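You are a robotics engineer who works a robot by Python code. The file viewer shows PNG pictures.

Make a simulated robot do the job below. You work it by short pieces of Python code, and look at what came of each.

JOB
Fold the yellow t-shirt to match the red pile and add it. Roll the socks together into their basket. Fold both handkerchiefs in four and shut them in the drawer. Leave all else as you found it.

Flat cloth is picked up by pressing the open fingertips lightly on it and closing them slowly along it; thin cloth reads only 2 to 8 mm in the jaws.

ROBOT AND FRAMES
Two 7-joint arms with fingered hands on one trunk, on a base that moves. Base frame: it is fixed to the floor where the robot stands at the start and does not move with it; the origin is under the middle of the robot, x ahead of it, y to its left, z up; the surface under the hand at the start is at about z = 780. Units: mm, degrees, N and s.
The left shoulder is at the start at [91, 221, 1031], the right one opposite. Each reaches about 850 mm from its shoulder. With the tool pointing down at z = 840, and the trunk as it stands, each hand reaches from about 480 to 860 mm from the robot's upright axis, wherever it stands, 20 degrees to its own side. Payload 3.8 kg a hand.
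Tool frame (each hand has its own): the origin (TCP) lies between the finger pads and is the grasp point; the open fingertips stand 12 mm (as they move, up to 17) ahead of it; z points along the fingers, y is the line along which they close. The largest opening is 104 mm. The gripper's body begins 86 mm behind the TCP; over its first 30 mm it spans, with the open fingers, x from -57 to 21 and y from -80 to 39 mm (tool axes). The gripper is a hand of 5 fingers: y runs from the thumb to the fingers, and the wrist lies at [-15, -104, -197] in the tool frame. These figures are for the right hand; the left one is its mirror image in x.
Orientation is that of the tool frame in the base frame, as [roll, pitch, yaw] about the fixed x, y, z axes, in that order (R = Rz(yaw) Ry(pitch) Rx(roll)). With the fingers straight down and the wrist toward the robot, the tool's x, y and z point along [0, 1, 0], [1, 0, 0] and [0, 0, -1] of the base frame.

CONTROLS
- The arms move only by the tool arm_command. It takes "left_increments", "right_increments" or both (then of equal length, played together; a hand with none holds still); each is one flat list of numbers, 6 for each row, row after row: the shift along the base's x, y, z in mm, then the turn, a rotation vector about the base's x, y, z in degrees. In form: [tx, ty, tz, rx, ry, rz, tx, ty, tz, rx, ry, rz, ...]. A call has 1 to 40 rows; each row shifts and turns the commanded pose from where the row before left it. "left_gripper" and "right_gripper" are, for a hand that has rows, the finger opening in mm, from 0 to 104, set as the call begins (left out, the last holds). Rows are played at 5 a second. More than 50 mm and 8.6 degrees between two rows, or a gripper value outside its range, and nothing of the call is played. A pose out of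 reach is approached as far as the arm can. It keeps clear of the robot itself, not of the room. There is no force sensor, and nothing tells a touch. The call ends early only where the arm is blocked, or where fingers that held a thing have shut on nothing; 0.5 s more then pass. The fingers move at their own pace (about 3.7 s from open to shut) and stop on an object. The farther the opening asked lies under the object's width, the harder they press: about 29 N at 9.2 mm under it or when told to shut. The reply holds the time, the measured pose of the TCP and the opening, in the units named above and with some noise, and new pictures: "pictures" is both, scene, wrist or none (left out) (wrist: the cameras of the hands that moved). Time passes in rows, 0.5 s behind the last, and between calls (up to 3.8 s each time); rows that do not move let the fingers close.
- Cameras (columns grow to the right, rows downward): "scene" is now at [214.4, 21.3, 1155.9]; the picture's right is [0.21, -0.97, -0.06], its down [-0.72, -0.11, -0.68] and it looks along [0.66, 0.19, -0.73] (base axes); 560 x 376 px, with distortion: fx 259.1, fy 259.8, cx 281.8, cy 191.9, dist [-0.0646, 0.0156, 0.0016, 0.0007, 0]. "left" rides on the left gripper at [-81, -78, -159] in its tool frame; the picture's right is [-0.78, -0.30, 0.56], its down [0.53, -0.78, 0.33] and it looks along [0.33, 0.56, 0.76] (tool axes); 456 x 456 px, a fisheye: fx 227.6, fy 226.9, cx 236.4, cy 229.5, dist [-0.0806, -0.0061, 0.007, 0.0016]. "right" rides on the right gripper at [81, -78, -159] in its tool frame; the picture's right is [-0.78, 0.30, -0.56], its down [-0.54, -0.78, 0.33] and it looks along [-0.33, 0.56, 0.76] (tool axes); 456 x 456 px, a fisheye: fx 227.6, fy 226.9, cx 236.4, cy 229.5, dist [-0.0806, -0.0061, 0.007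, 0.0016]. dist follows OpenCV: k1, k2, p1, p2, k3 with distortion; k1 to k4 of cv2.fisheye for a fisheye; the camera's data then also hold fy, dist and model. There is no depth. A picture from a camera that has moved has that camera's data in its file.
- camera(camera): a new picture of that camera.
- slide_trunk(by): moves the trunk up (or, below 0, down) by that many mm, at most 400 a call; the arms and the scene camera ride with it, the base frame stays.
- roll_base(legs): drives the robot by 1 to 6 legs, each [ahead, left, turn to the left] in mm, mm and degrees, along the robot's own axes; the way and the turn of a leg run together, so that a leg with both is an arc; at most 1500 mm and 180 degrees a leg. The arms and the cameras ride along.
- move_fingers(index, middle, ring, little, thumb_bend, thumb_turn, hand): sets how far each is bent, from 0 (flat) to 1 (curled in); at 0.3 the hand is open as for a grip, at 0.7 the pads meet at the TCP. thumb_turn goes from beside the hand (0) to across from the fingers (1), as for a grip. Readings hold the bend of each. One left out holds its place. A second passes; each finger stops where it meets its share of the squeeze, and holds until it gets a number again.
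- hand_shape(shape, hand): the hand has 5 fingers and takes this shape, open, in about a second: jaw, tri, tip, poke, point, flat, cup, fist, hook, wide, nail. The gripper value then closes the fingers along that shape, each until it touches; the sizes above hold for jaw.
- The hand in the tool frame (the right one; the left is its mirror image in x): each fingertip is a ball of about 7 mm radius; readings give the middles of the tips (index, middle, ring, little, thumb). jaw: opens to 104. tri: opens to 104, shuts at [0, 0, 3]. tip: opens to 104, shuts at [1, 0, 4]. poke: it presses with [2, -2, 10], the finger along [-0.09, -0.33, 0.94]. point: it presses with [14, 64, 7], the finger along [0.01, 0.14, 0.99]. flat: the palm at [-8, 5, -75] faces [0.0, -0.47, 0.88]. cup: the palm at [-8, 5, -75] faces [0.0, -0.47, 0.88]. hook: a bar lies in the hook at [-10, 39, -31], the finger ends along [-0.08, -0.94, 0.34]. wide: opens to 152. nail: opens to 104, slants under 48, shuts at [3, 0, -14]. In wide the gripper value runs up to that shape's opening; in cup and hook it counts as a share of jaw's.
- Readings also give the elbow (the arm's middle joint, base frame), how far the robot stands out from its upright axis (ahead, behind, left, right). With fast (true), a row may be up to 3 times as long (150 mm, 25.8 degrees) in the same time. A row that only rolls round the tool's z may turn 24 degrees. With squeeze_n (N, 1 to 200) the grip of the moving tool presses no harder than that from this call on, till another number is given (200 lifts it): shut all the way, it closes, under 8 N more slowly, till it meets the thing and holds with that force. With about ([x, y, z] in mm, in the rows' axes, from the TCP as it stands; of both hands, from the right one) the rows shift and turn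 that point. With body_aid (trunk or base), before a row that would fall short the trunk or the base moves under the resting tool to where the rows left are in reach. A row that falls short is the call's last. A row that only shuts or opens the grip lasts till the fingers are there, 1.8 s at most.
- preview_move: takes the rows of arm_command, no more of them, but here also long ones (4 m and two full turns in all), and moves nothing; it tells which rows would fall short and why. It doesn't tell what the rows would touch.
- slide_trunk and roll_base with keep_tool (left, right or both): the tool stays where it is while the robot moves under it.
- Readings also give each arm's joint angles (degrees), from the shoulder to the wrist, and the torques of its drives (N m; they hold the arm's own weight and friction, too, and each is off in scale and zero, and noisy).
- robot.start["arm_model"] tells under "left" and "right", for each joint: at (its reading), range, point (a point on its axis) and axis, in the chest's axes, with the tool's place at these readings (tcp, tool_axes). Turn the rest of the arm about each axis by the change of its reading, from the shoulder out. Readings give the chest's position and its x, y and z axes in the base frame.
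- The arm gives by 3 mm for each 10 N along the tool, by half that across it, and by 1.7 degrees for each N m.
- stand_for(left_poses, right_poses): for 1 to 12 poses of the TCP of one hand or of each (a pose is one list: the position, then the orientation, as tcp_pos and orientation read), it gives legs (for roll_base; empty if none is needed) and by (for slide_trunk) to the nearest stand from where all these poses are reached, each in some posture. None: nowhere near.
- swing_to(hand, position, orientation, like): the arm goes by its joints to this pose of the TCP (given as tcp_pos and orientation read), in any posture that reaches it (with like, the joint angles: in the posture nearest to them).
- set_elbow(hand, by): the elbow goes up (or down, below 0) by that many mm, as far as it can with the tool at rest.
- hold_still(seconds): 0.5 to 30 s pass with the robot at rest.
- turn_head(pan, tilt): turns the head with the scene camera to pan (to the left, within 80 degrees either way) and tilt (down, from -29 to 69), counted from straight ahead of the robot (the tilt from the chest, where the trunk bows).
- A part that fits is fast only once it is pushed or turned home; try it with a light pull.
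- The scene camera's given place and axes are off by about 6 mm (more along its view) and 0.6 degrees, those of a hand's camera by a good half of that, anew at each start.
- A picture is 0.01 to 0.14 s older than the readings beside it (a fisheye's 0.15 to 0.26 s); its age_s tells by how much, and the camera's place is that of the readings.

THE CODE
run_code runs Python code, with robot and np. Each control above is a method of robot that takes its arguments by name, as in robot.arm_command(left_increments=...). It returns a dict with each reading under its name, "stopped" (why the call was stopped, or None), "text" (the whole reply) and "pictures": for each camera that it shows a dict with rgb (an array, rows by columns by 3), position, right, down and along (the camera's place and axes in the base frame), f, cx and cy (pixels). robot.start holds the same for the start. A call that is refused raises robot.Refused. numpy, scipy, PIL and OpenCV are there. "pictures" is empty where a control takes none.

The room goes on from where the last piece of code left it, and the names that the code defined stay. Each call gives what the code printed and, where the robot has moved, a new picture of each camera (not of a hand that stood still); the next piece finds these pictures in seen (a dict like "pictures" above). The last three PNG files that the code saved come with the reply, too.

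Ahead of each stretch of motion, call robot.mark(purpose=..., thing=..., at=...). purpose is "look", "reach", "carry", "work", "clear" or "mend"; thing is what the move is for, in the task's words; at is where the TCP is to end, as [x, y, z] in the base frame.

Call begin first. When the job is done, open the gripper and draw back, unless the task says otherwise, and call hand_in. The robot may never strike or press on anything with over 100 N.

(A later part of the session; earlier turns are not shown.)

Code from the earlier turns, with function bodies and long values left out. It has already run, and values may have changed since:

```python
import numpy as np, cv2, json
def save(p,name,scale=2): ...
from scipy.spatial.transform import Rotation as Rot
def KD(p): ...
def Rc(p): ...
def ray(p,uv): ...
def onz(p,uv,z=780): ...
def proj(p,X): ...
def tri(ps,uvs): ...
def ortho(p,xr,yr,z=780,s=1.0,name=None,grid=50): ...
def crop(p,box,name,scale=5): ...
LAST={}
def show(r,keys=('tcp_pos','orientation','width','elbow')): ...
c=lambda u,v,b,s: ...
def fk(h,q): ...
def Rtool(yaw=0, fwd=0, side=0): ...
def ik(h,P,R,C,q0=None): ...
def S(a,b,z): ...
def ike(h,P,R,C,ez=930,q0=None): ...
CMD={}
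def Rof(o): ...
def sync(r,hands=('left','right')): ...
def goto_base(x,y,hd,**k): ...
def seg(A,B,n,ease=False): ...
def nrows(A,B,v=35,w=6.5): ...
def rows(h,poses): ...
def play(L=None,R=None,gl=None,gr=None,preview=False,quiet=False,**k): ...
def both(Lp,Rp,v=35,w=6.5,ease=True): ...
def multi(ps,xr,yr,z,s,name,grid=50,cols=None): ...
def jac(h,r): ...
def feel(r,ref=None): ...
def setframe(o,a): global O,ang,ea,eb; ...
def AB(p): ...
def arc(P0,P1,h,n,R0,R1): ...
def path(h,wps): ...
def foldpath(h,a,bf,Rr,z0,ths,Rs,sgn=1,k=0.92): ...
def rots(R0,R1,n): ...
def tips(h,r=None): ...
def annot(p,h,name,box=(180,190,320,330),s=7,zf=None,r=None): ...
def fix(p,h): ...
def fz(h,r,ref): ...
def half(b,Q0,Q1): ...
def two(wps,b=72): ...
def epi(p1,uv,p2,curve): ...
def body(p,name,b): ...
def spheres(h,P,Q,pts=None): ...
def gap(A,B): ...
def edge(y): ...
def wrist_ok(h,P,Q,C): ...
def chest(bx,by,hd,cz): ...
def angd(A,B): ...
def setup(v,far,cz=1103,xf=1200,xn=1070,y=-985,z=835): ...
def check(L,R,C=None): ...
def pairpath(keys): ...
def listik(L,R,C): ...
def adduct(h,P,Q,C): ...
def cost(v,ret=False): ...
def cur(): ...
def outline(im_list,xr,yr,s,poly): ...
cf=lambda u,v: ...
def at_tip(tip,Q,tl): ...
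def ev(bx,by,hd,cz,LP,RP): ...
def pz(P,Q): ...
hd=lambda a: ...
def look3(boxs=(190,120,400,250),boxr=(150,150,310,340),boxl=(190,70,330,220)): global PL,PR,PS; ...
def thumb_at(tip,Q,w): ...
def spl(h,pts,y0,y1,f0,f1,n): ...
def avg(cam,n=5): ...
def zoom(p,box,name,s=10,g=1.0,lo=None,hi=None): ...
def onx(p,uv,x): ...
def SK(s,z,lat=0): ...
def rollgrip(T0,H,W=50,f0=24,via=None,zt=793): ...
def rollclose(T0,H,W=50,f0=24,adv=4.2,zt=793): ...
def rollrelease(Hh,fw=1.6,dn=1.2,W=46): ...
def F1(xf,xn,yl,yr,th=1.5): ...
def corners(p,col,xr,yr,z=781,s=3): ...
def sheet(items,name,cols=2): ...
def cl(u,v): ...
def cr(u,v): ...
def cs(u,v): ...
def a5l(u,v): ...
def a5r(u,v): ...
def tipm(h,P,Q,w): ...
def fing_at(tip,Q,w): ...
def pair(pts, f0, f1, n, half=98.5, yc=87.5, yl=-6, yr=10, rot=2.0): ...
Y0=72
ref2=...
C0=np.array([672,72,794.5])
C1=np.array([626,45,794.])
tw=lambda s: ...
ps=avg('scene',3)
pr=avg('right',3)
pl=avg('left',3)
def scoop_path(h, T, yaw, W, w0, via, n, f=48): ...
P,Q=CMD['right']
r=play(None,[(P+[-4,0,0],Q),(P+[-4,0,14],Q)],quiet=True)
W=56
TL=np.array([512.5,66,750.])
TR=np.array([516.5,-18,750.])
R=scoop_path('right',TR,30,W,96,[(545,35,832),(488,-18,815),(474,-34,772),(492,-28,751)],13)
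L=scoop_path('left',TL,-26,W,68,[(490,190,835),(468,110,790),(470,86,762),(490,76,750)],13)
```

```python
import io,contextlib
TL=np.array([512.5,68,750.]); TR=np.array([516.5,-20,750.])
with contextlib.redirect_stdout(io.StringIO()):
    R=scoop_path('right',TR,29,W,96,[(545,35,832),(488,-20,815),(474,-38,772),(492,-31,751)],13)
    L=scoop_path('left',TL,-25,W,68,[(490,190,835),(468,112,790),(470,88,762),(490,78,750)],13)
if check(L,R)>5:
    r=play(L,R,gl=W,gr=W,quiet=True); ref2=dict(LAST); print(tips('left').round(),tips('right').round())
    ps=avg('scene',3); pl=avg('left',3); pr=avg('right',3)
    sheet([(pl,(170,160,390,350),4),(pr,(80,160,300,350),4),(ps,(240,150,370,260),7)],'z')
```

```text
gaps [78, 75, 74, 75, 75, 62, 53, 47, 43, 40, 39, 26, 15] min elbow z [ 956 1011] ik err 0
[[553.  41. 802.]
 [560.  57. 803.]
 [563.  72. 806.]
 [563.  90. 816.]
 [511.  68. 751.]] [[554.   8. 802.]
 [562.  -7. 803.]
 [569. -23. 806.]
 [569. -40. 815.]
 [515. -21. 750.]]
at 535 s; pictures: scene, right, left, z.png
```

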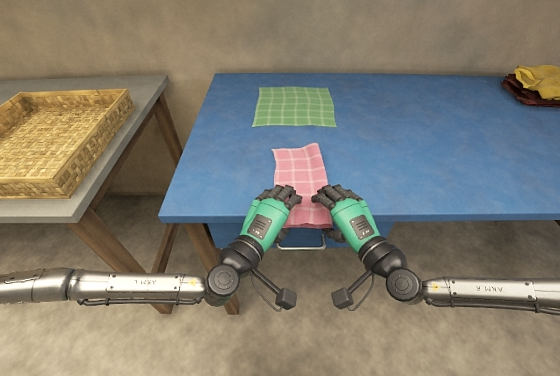

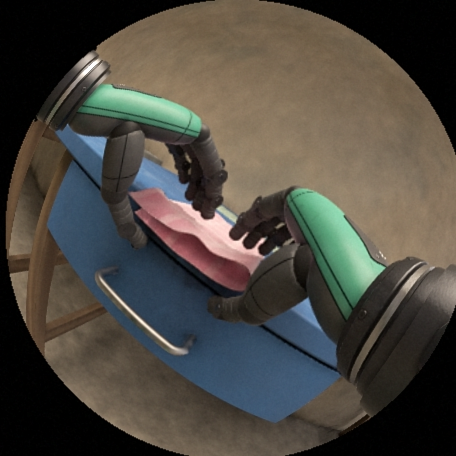

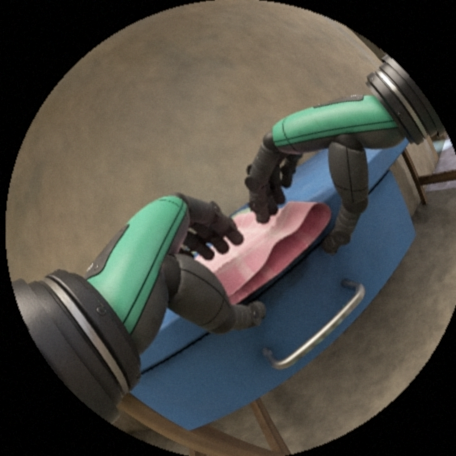

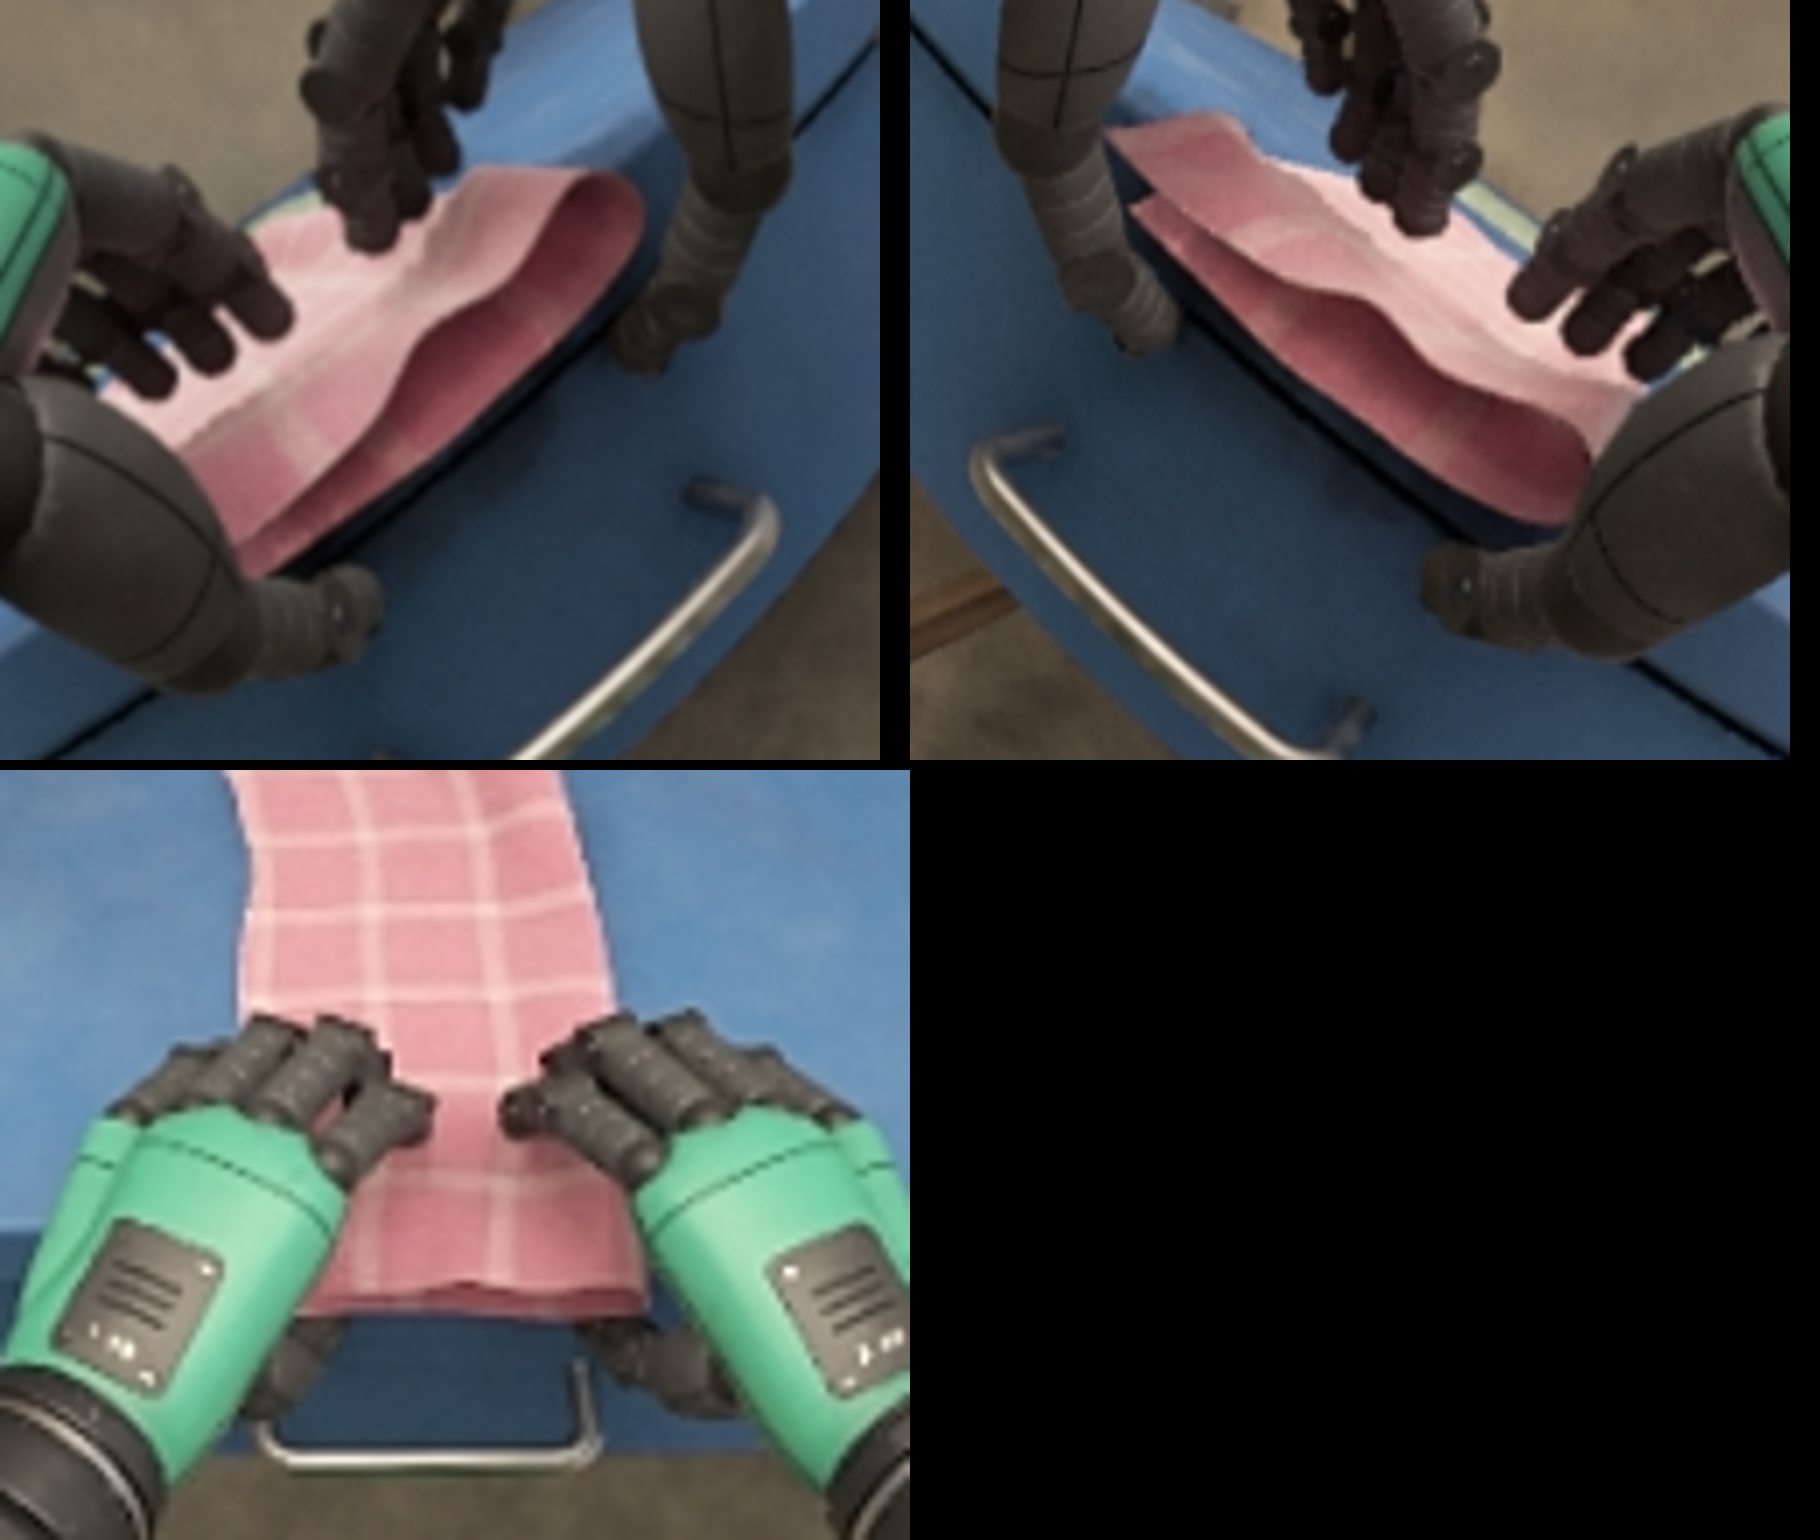

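```python
def scoop_close(h,T,w0,zf=802,n=None,dx=0):
    Q=CMD[h][1]; sf=Q[2,1]; out=[]; n=n or int(np.ceil(w0/5.6))+1
    for i in range(n):
        w=max(0,w0-5.6*(i+1)); out.append((thumb_at([T[0]+dx*(i+1)/n,T[1],zf-(w+15)*sf],Q,w),Q))
    return out
robot.mark(purpose='work',thing='pink handkerchief',at=[516,66,798])
L=scoop_close('left',TL+[0.5,0,0],56,801.5); R=scoop_close('right',TR+[0.5,1,0],56,802.5)
if check(L,R)>5:
    r=play(L,R,gl=0,gr=0,quiet=True); print(r['left_fingertips'],r['right_fingertips'],r['left_width'],r['right_width'])
    pl=avg('left',2); pr=avg('right',2)
    sheet([(pl,(170,160,390,350),4),(pr,(80,160,300,350),4)],'z')
```

```text
gaps [16, 17, 19, 21, 22, 24, 26, 27, 29, 31, 31] min elbow z [ 960 1010] ik err 0
[[-6.8, 4.4, 5.8], [11.8, 2.9, 5.2], [26.4, 0.2, -0.2], [43.2, 1.5, -11.8], [0.3, -11.1, 4.7]] [[4.5, 2.5, 4.6], [-11.9, 3.4, 3.7], [-28.1, 0.1, -0.5], [-43.4, 1.8, -12.3], [-1.1, -9.0, 3.7]] 0.0 0.0
at 539 s; pictures: scene, right, left, z.png
```

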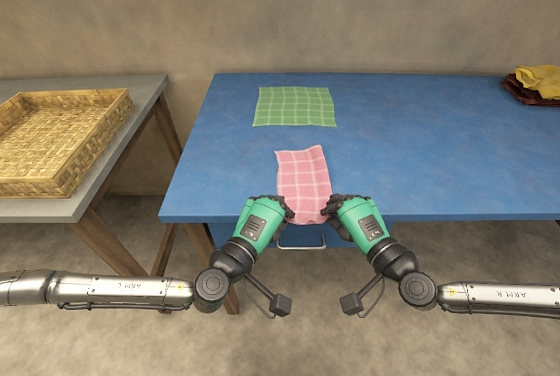

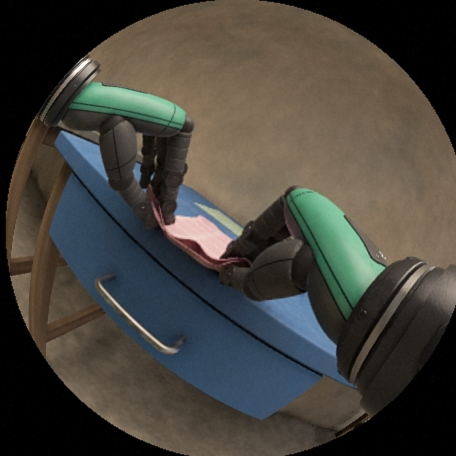

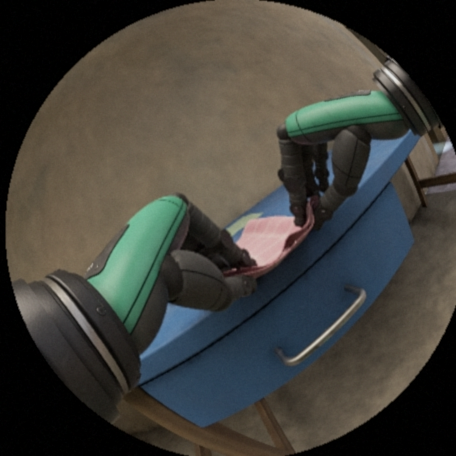

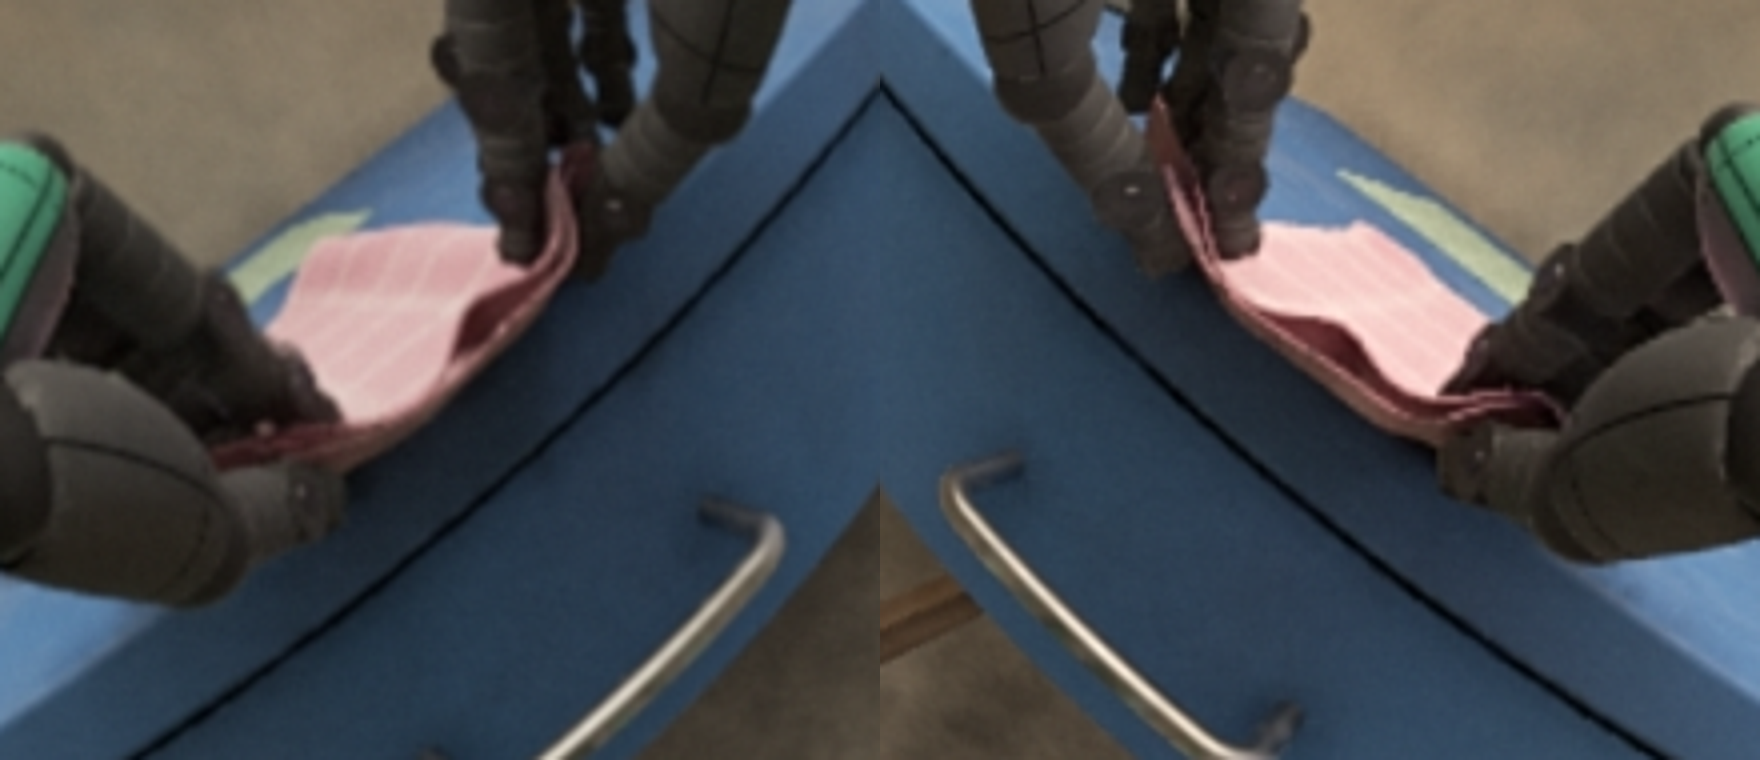

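```python
print(CMD['left'][0],CMD['right'][0])
robot.mark(purpose='work',thing='pink handkerchief',at=[535,-85,1048])
L,R=pair([(540,860,15),(565,960,-35),(535,1048,-125)],48,32,12,half=41.5,yl=-24,yr=30,rot=2.7)
print(L[0][0],R[0][0])
g=check(L,R); q=play(L,R,preview=True)
if g>3 and 'every row' in q['text']:
    r=play(L,R,quiet=True); print(r['left_fingertips'],r['right_fingertips'],r['left_elbow'],r['right_elbow'])
    robot.hold_still(seconds=0.5) if False else None
```

```text
[515.52773327  66.82129862 797.93380563] [519.43935378 -17.64784412 798.93380563]
[521.68249373  64.20313201 815.1530666 ] [525.59232914 -18.70472761 815.1530666 ]
gaps [29, 28, 26, 25, 23, 22, 20, 18, 16, 14, 13, 11] min elbow z [ 978 1033] ik err 0
every row is in reach
left fingertips at the last pose, as now bent (base frame): [[532.0, -94.0, 1047.0], [541.0, -73.0, 1046.0], [542.0, -59.0, 1049.0], [545.0, -43.0, 1060.0], [526.0, -81.0, 1040.0]]
right fingertips at the last pose, as now bent (base frame): [[539.0, -160.0, 1047.0], [547.0, -174.0, 1047.0], [550.0, -191.0, 1049.0], [553.0, -207.0, 1059.0], [533.0, -170.0, 1041.0]]
[[-7.6, 2.8, 3.8], [12.9, 2.2, 6.3], [26.4, 0.2, -0.2], [43.2, 1.5, -11.8], [0.0, -10.0, 4.1]] [[5.3, 3.5, 5.2], [-11.0, 4.0, 4.0], [-28.1, 0.1, -0.5], [-42.5, 0.8, -11.6], [-0.7, -7.9, 4.0]] [353.0, 334.1, 1122.9] [111.0, -460.0, 1092.0]
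at 542 s; pictures: scene, right, left
```

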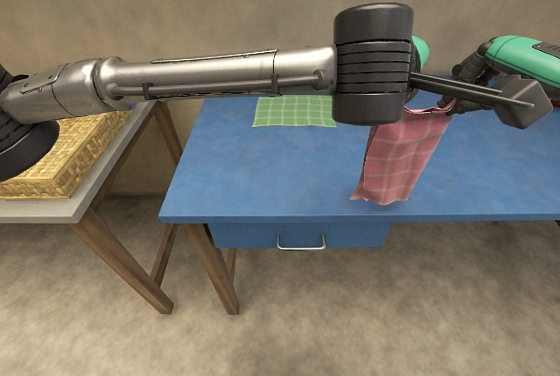

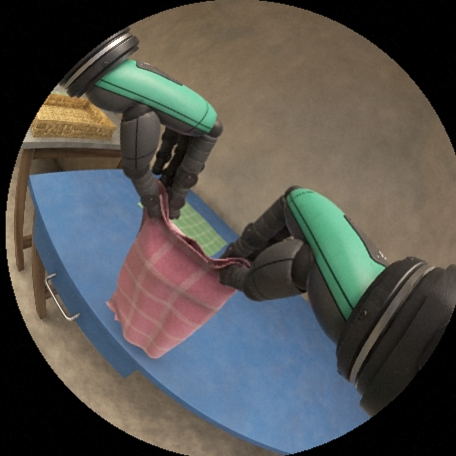

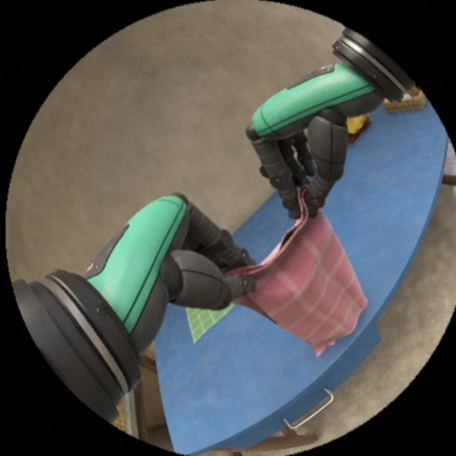

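```python
ps=avg('scene',3); pl=avg('left',3); pr=avg('right',3)
sheet([(pl,(230,180,400,370),4),(pr,(90,180,260,370),4),(ps,(330,90,470,225),6)],'z')
```

```text
at 550 s; pictures: z.png
```

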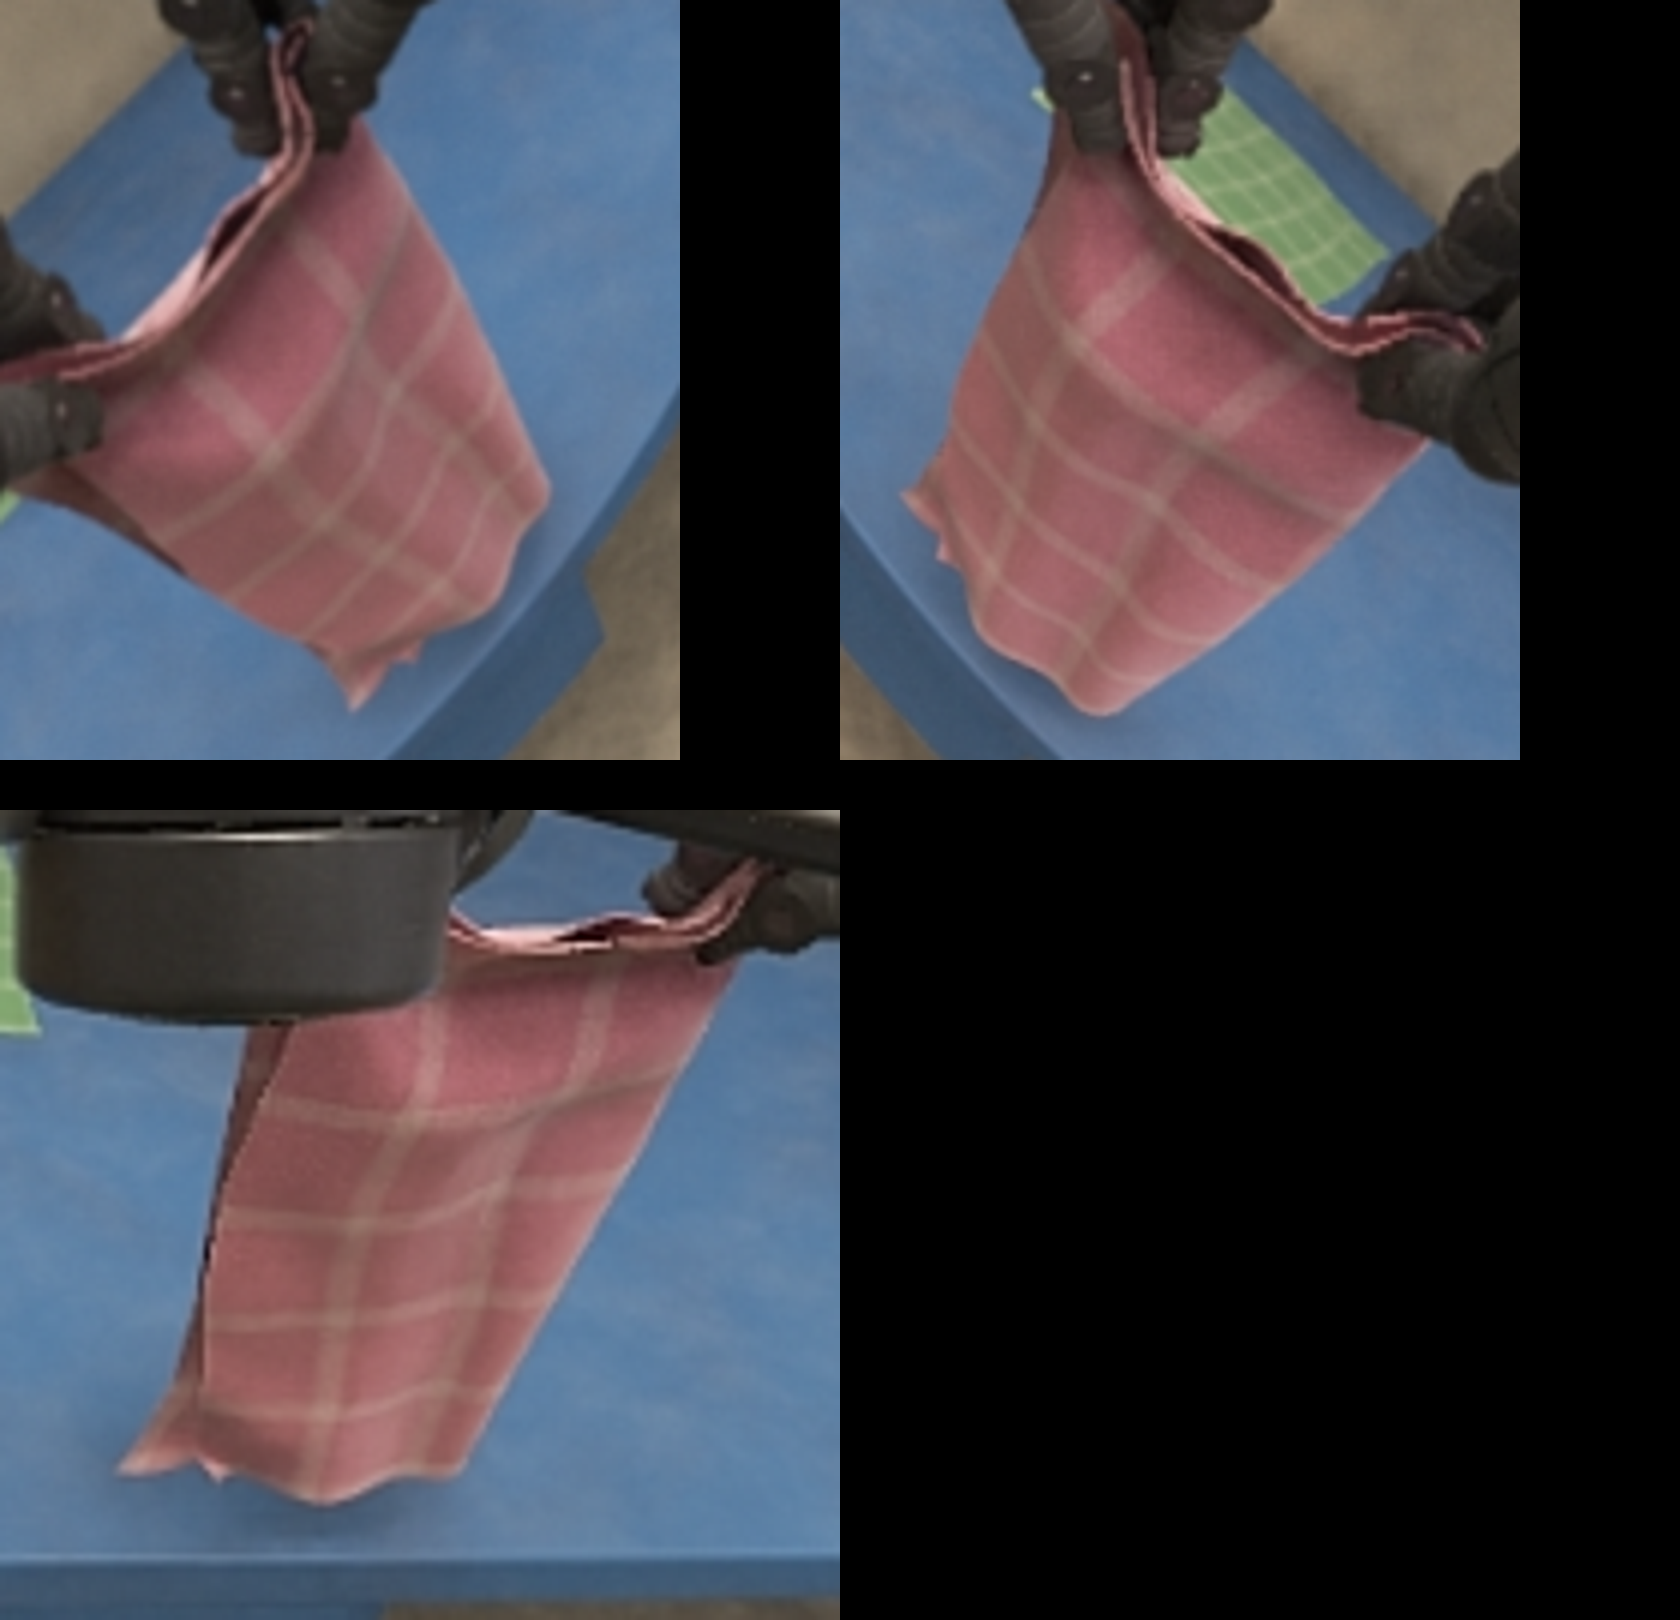

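```python
robot.mark(purpose='work',thing='pink handkerchief',at=[700,-85,893])
kw=dict(half=42,yl=-24,yr=30,rot=2.7,yc=-125)
L,R=pair([(560,1030),(628,968),(700,893)],32,32,10,**kw)
g=check(L,R); q=play(L,R,preview=True)
if g>3 and 'every row' in q['text']:
    r=play(L,R,quiet=True)
    ps=avg('scene',3); pl=avg('left',3); pr=avg('right',3)
    multi([ps,pl,pr],(540,760),(-230,-20),782,3.0,'m',cols=3,grid=20)
```

```text
gaps [12, 12, 12, 12, 12, 12, 12, 12, 12, 12] min elbow z [1047 1099] ik err 0
every row is in reach
left fingertips at the last pose, as now bent (base frame): [[697.0, -93.0, 892.0], [706.0, -74.0, 890.0], [707.0, -59.0, 894.0], [710.0, -42.0, 905.0], [691.0, -81.0, 885.0]]
right fingertips at the last pose, as now bent (base frame): [[703.0, -161.0, 892.0], [712.0, -174.0, 892.0], [715.0, -192.0, 894.0], [718.0, -208.0, 904.0], [698.0, -171.0, 886.0]]
at 558 s; pictures: scene, right, left, m.png
```

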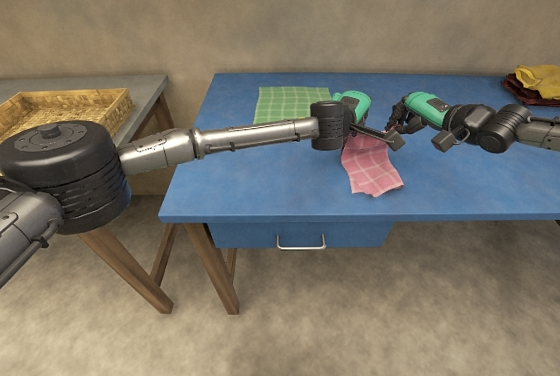

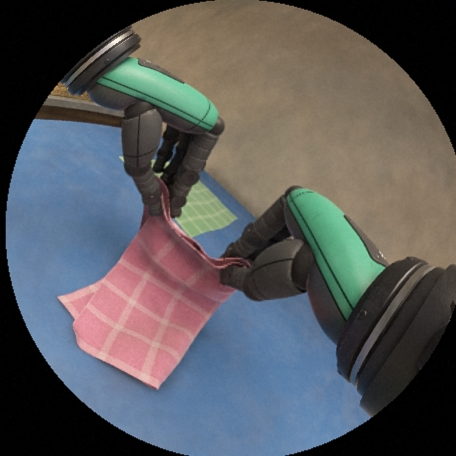

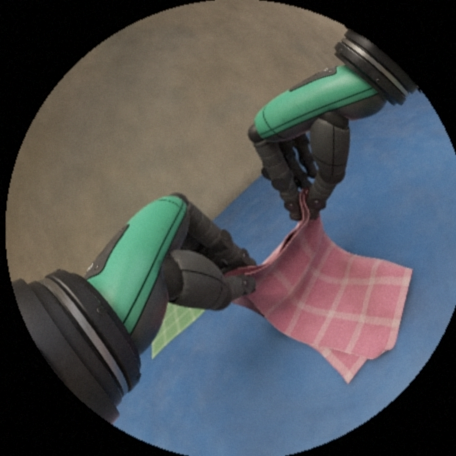

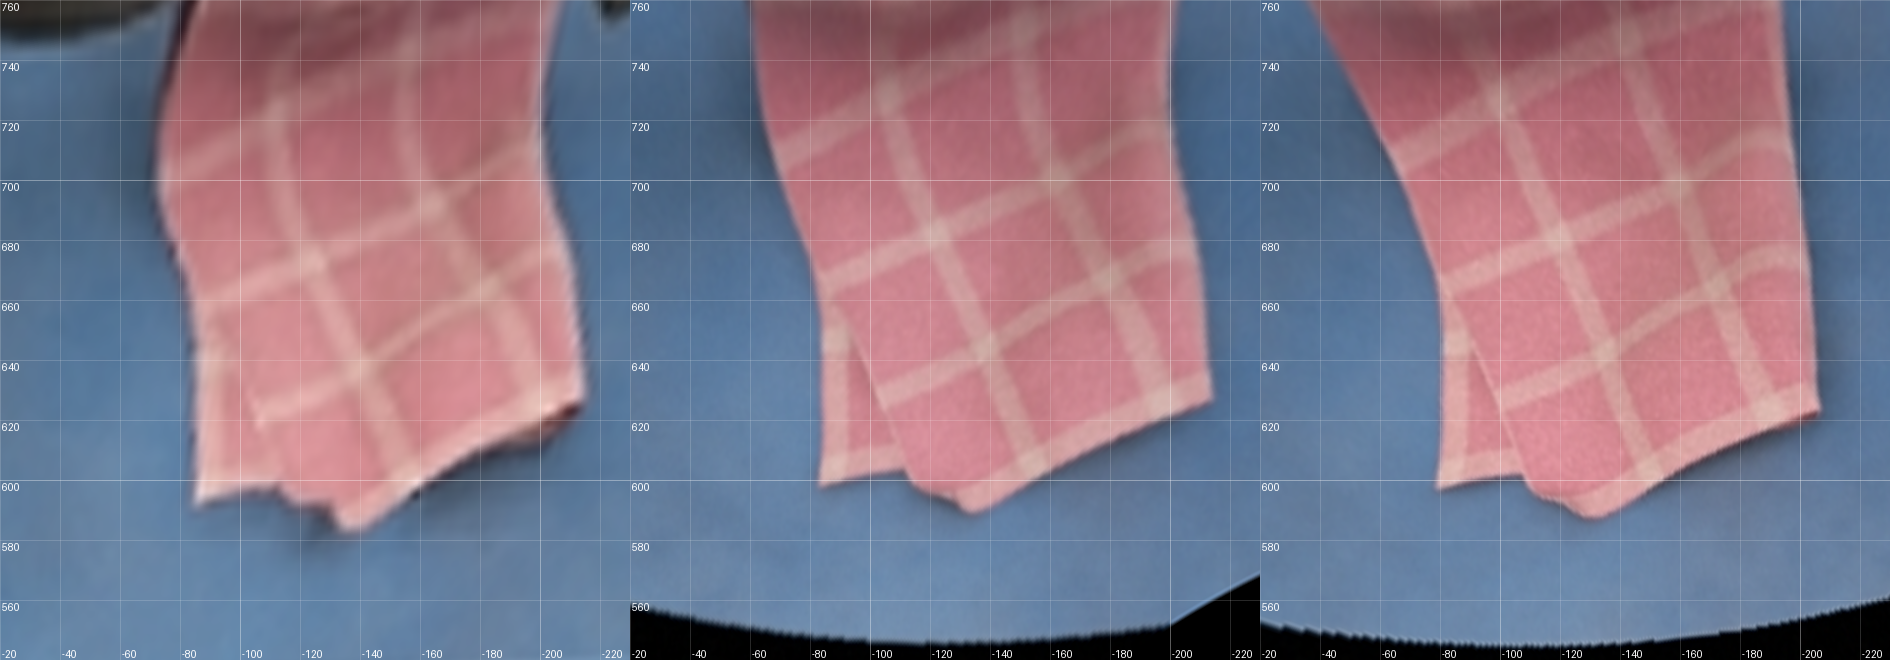

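```python
def pairto(c,rot,f,half=42,V=27,yawc=None):
    v=hd(90+rot)*half; yc=rot if yawc is None else yawc; c=np.array(c,float)
    return (c+v,Rtool(yc-V,f,0)),(c-v,Rtool(yc+V,f,0))
def pairpath(wps):
    L=[];R=[];A=CMD['left'];B=CMD['right']
    for (a,b),n in wps:
        L+=seg(A,a,n); R+=seg(B,b,n); A,B=a,b
    return L,R
L,R=pairpath([(pairto((688,-130,866),5,33),2),(pairto((660,-138,838),8,35),3)])
g=check(L,R); q=play(L,R,preview=True)
if g>3 and 'every row' in q['text']:
    r=play(L,R,quiet=True)
    ps=avg('scene',3); pl=avg('left',3); pr=avg('right',3)
    multi([ps,pl,pr],(540,760),(-230,-20),782,3.0,'m',cols=3,grid=20)
```

```text
gaps [13, 14, 15, 16, 16] min elbow z [1002 1105] ik err 0
every row is in reach
left fingertips at the last pose, as now bent (base frame): [[655.0, -107.0, 838.0], [662.0, -86.0, 835.0], [661.0, -72.0, 839.0], [662.0, -55.0, 850.0], [647.0, -95.0, 830.0]]
right fingertips at the last pose, as now bent (base frame): [[667.0, -173.0, 838.0], [675.0, -187.0, 837.0], [681.0, -203.0, 839.0], [685.0, -219.0, 849.0], [662.0, -184.0, 831.0]]
at 560 s; pictures: scene, right, left, m.png
```

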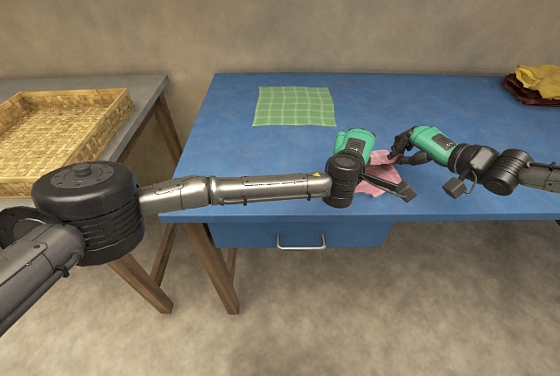

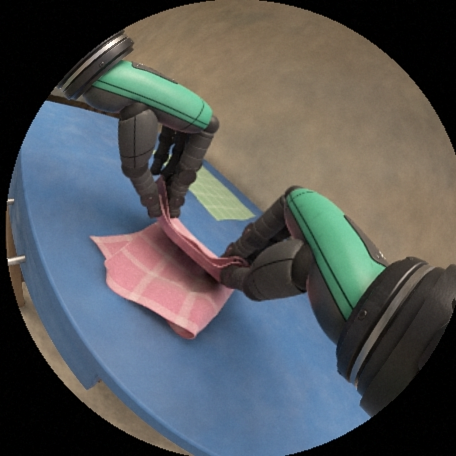

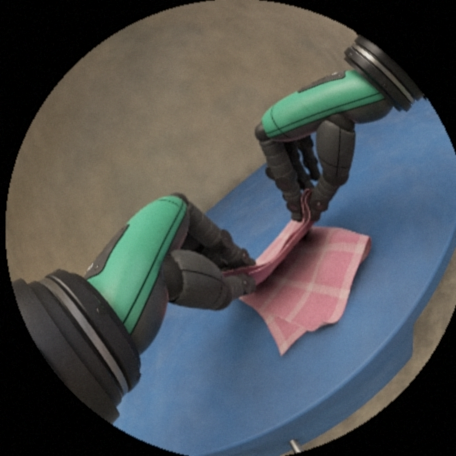

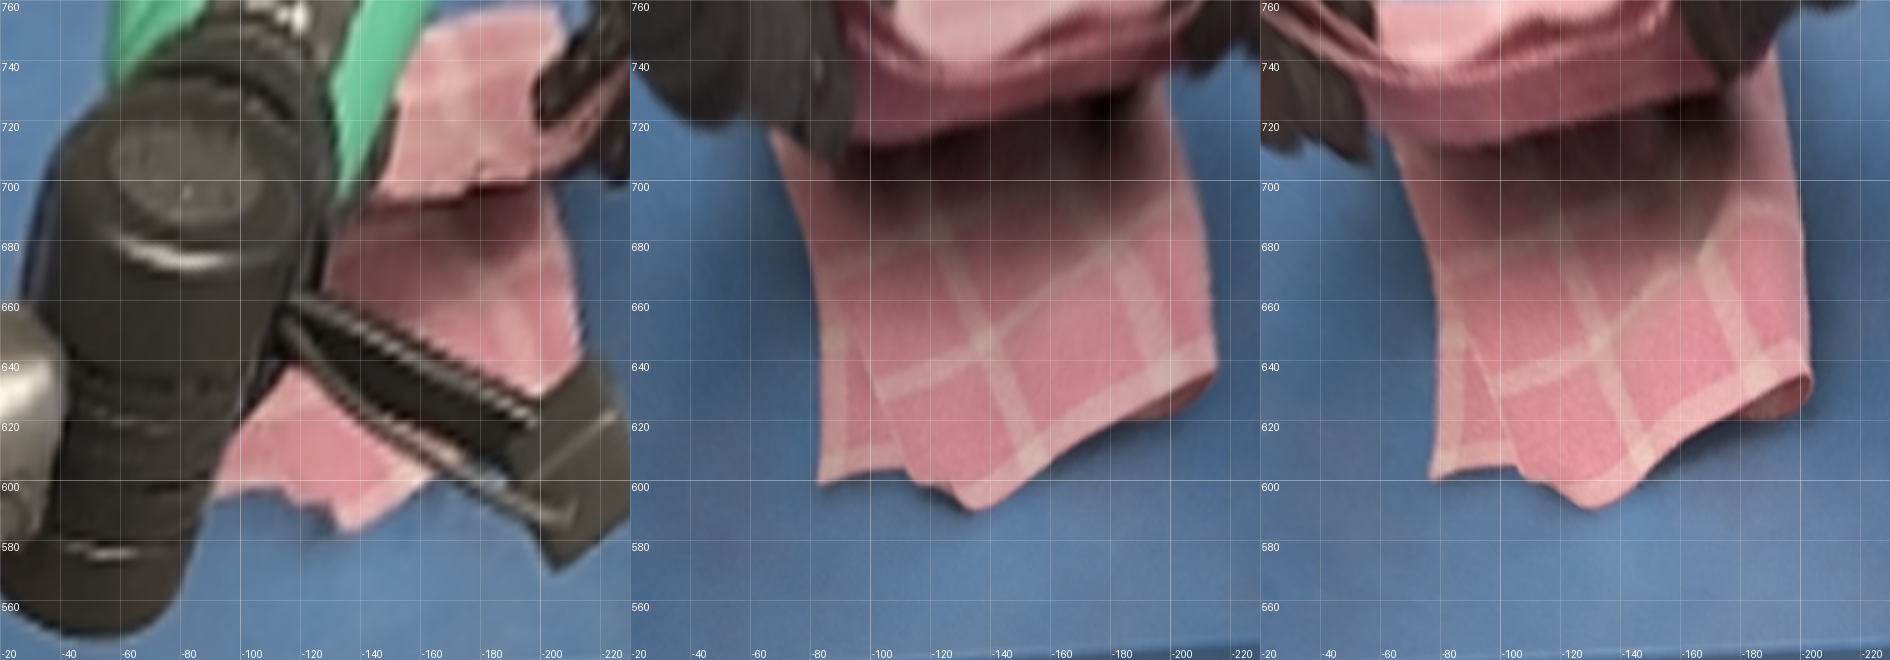

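```python
a,b=pairto((622,-149,812),11,39); a=(a[0]+[0,0,-3],a[1]); b=(b[0]+[0,0,2],b[1])
L,R=pairpath([(pairto((638,-144,822),10,37),2),((a,b),2)])
g=check(L,R); q=play(L,R,preview=True)
if g>3 and 'every row' in q['text']:
    r=play(L,R,quiet=True)
    ps=avg('scene',3); pl=avg('left',3); pr=avg('right',3)
    sheet([(pl,(210,170,380,340),5),(pr,(90,170,260,340),5),(ps,(320,120,450,220),6)],'z')
```

```text
gaps [18, 19, 20, 22] min elbow z [ 975 1089] ik err 0
every row is in reach
left fingertips at the last pose, as now bent (base frame): [[615.0, -118.0, 809.0], [621.0, -98.0, 806.0], [620.0, -83.0, 810.0], [618.0, -66.0, 820.0], [607.0, -107.0, 800.0]]
right fingertips at the last pose, as now bent (base frame): [[631.0, -183.0, 814.0], [640.0, -197.0, 813.0], [646.0, -213.0, 815.0], [650.0, -229.0, 825.0], [627.0, -194.0, 807.0]]
at 561 s; pictures: scene, right, left, z.png
```

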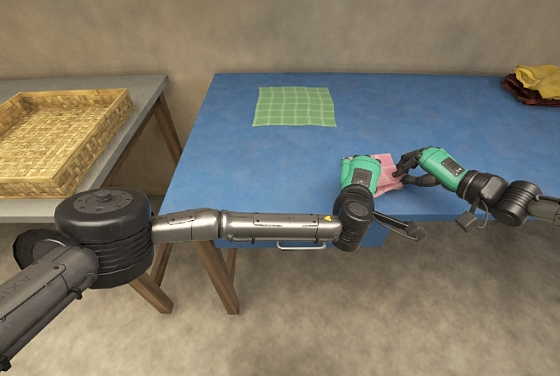

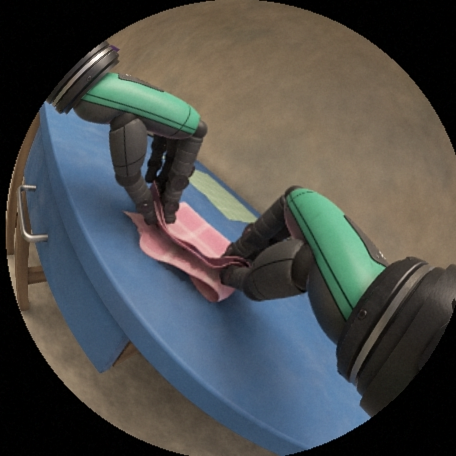

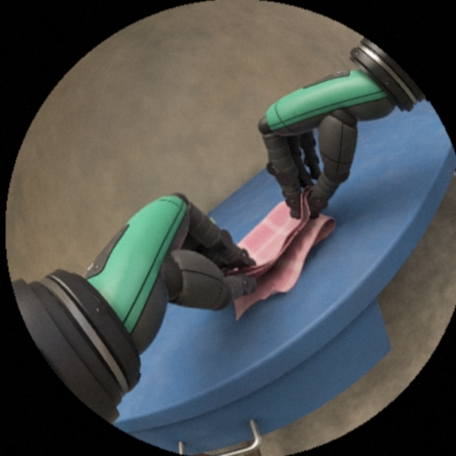

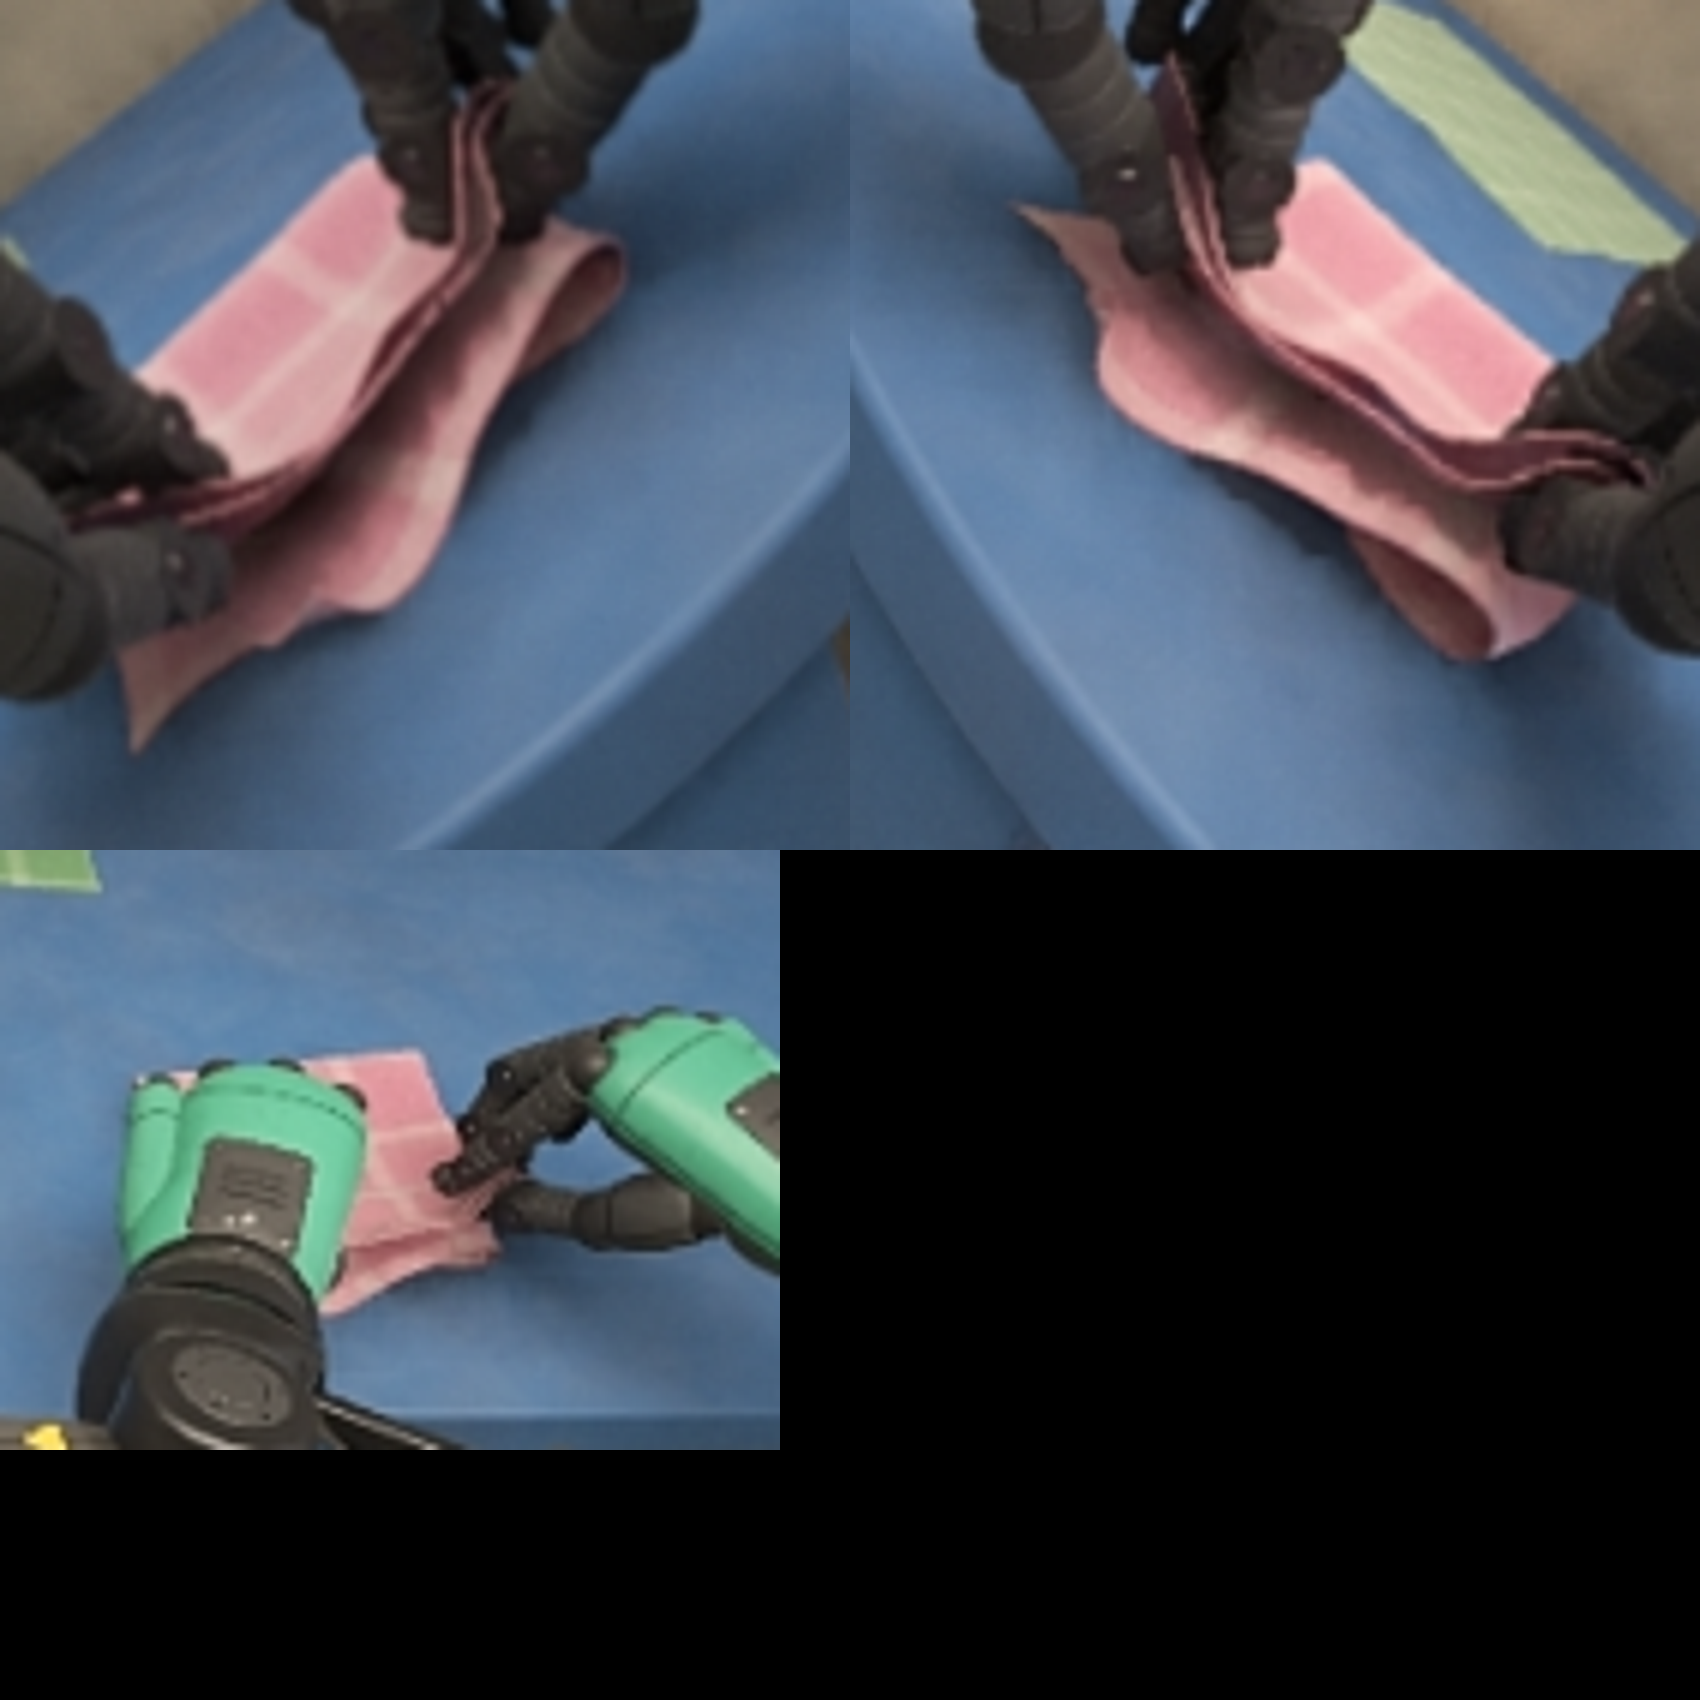

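```python
def release_rows(h,W=30,steps=((-1,0),(-3,0),(-7,0),(-13,1),(-22,3),(-32,10),(-40,26),(-44,46))):
    P,Q=CMD[h]; th=P+Q@[0,-7,3]; d=Q[:,1].copy(); d[2]=0; d/=np.linalg.norm(d); out=[]
    for i,(dx,dz) in enumerate(steps):
        w=min(W,5.6*(i+1)-1); out.append((thumb_at(th+dx*d+[0,0,dz],Q,w),Q))
    return out
robot.mark(purpose='clear',thing='pink handkerchief',at=[590,-95,860])
L=release_rows('left'); R=release_rows('right')
if check(L,R)>3:
    r=play(L,R,gl=30,gr=30,quiet=True)
    ps=avg('scene',3); pl=avg('left',3); pr=avg('right',3)
    sheet([(pl,(210,170,380,340),5),(pr,(90,170,260,340),5),(ps,(320,120,450,220),6)],'z')
```

```text
gaps [21, 20, 22, 26, 32, 40, 47, 51] min elbow z [ 974 1081] ik err 0
at 563 s; pictures: scene, right, left, z.png
```

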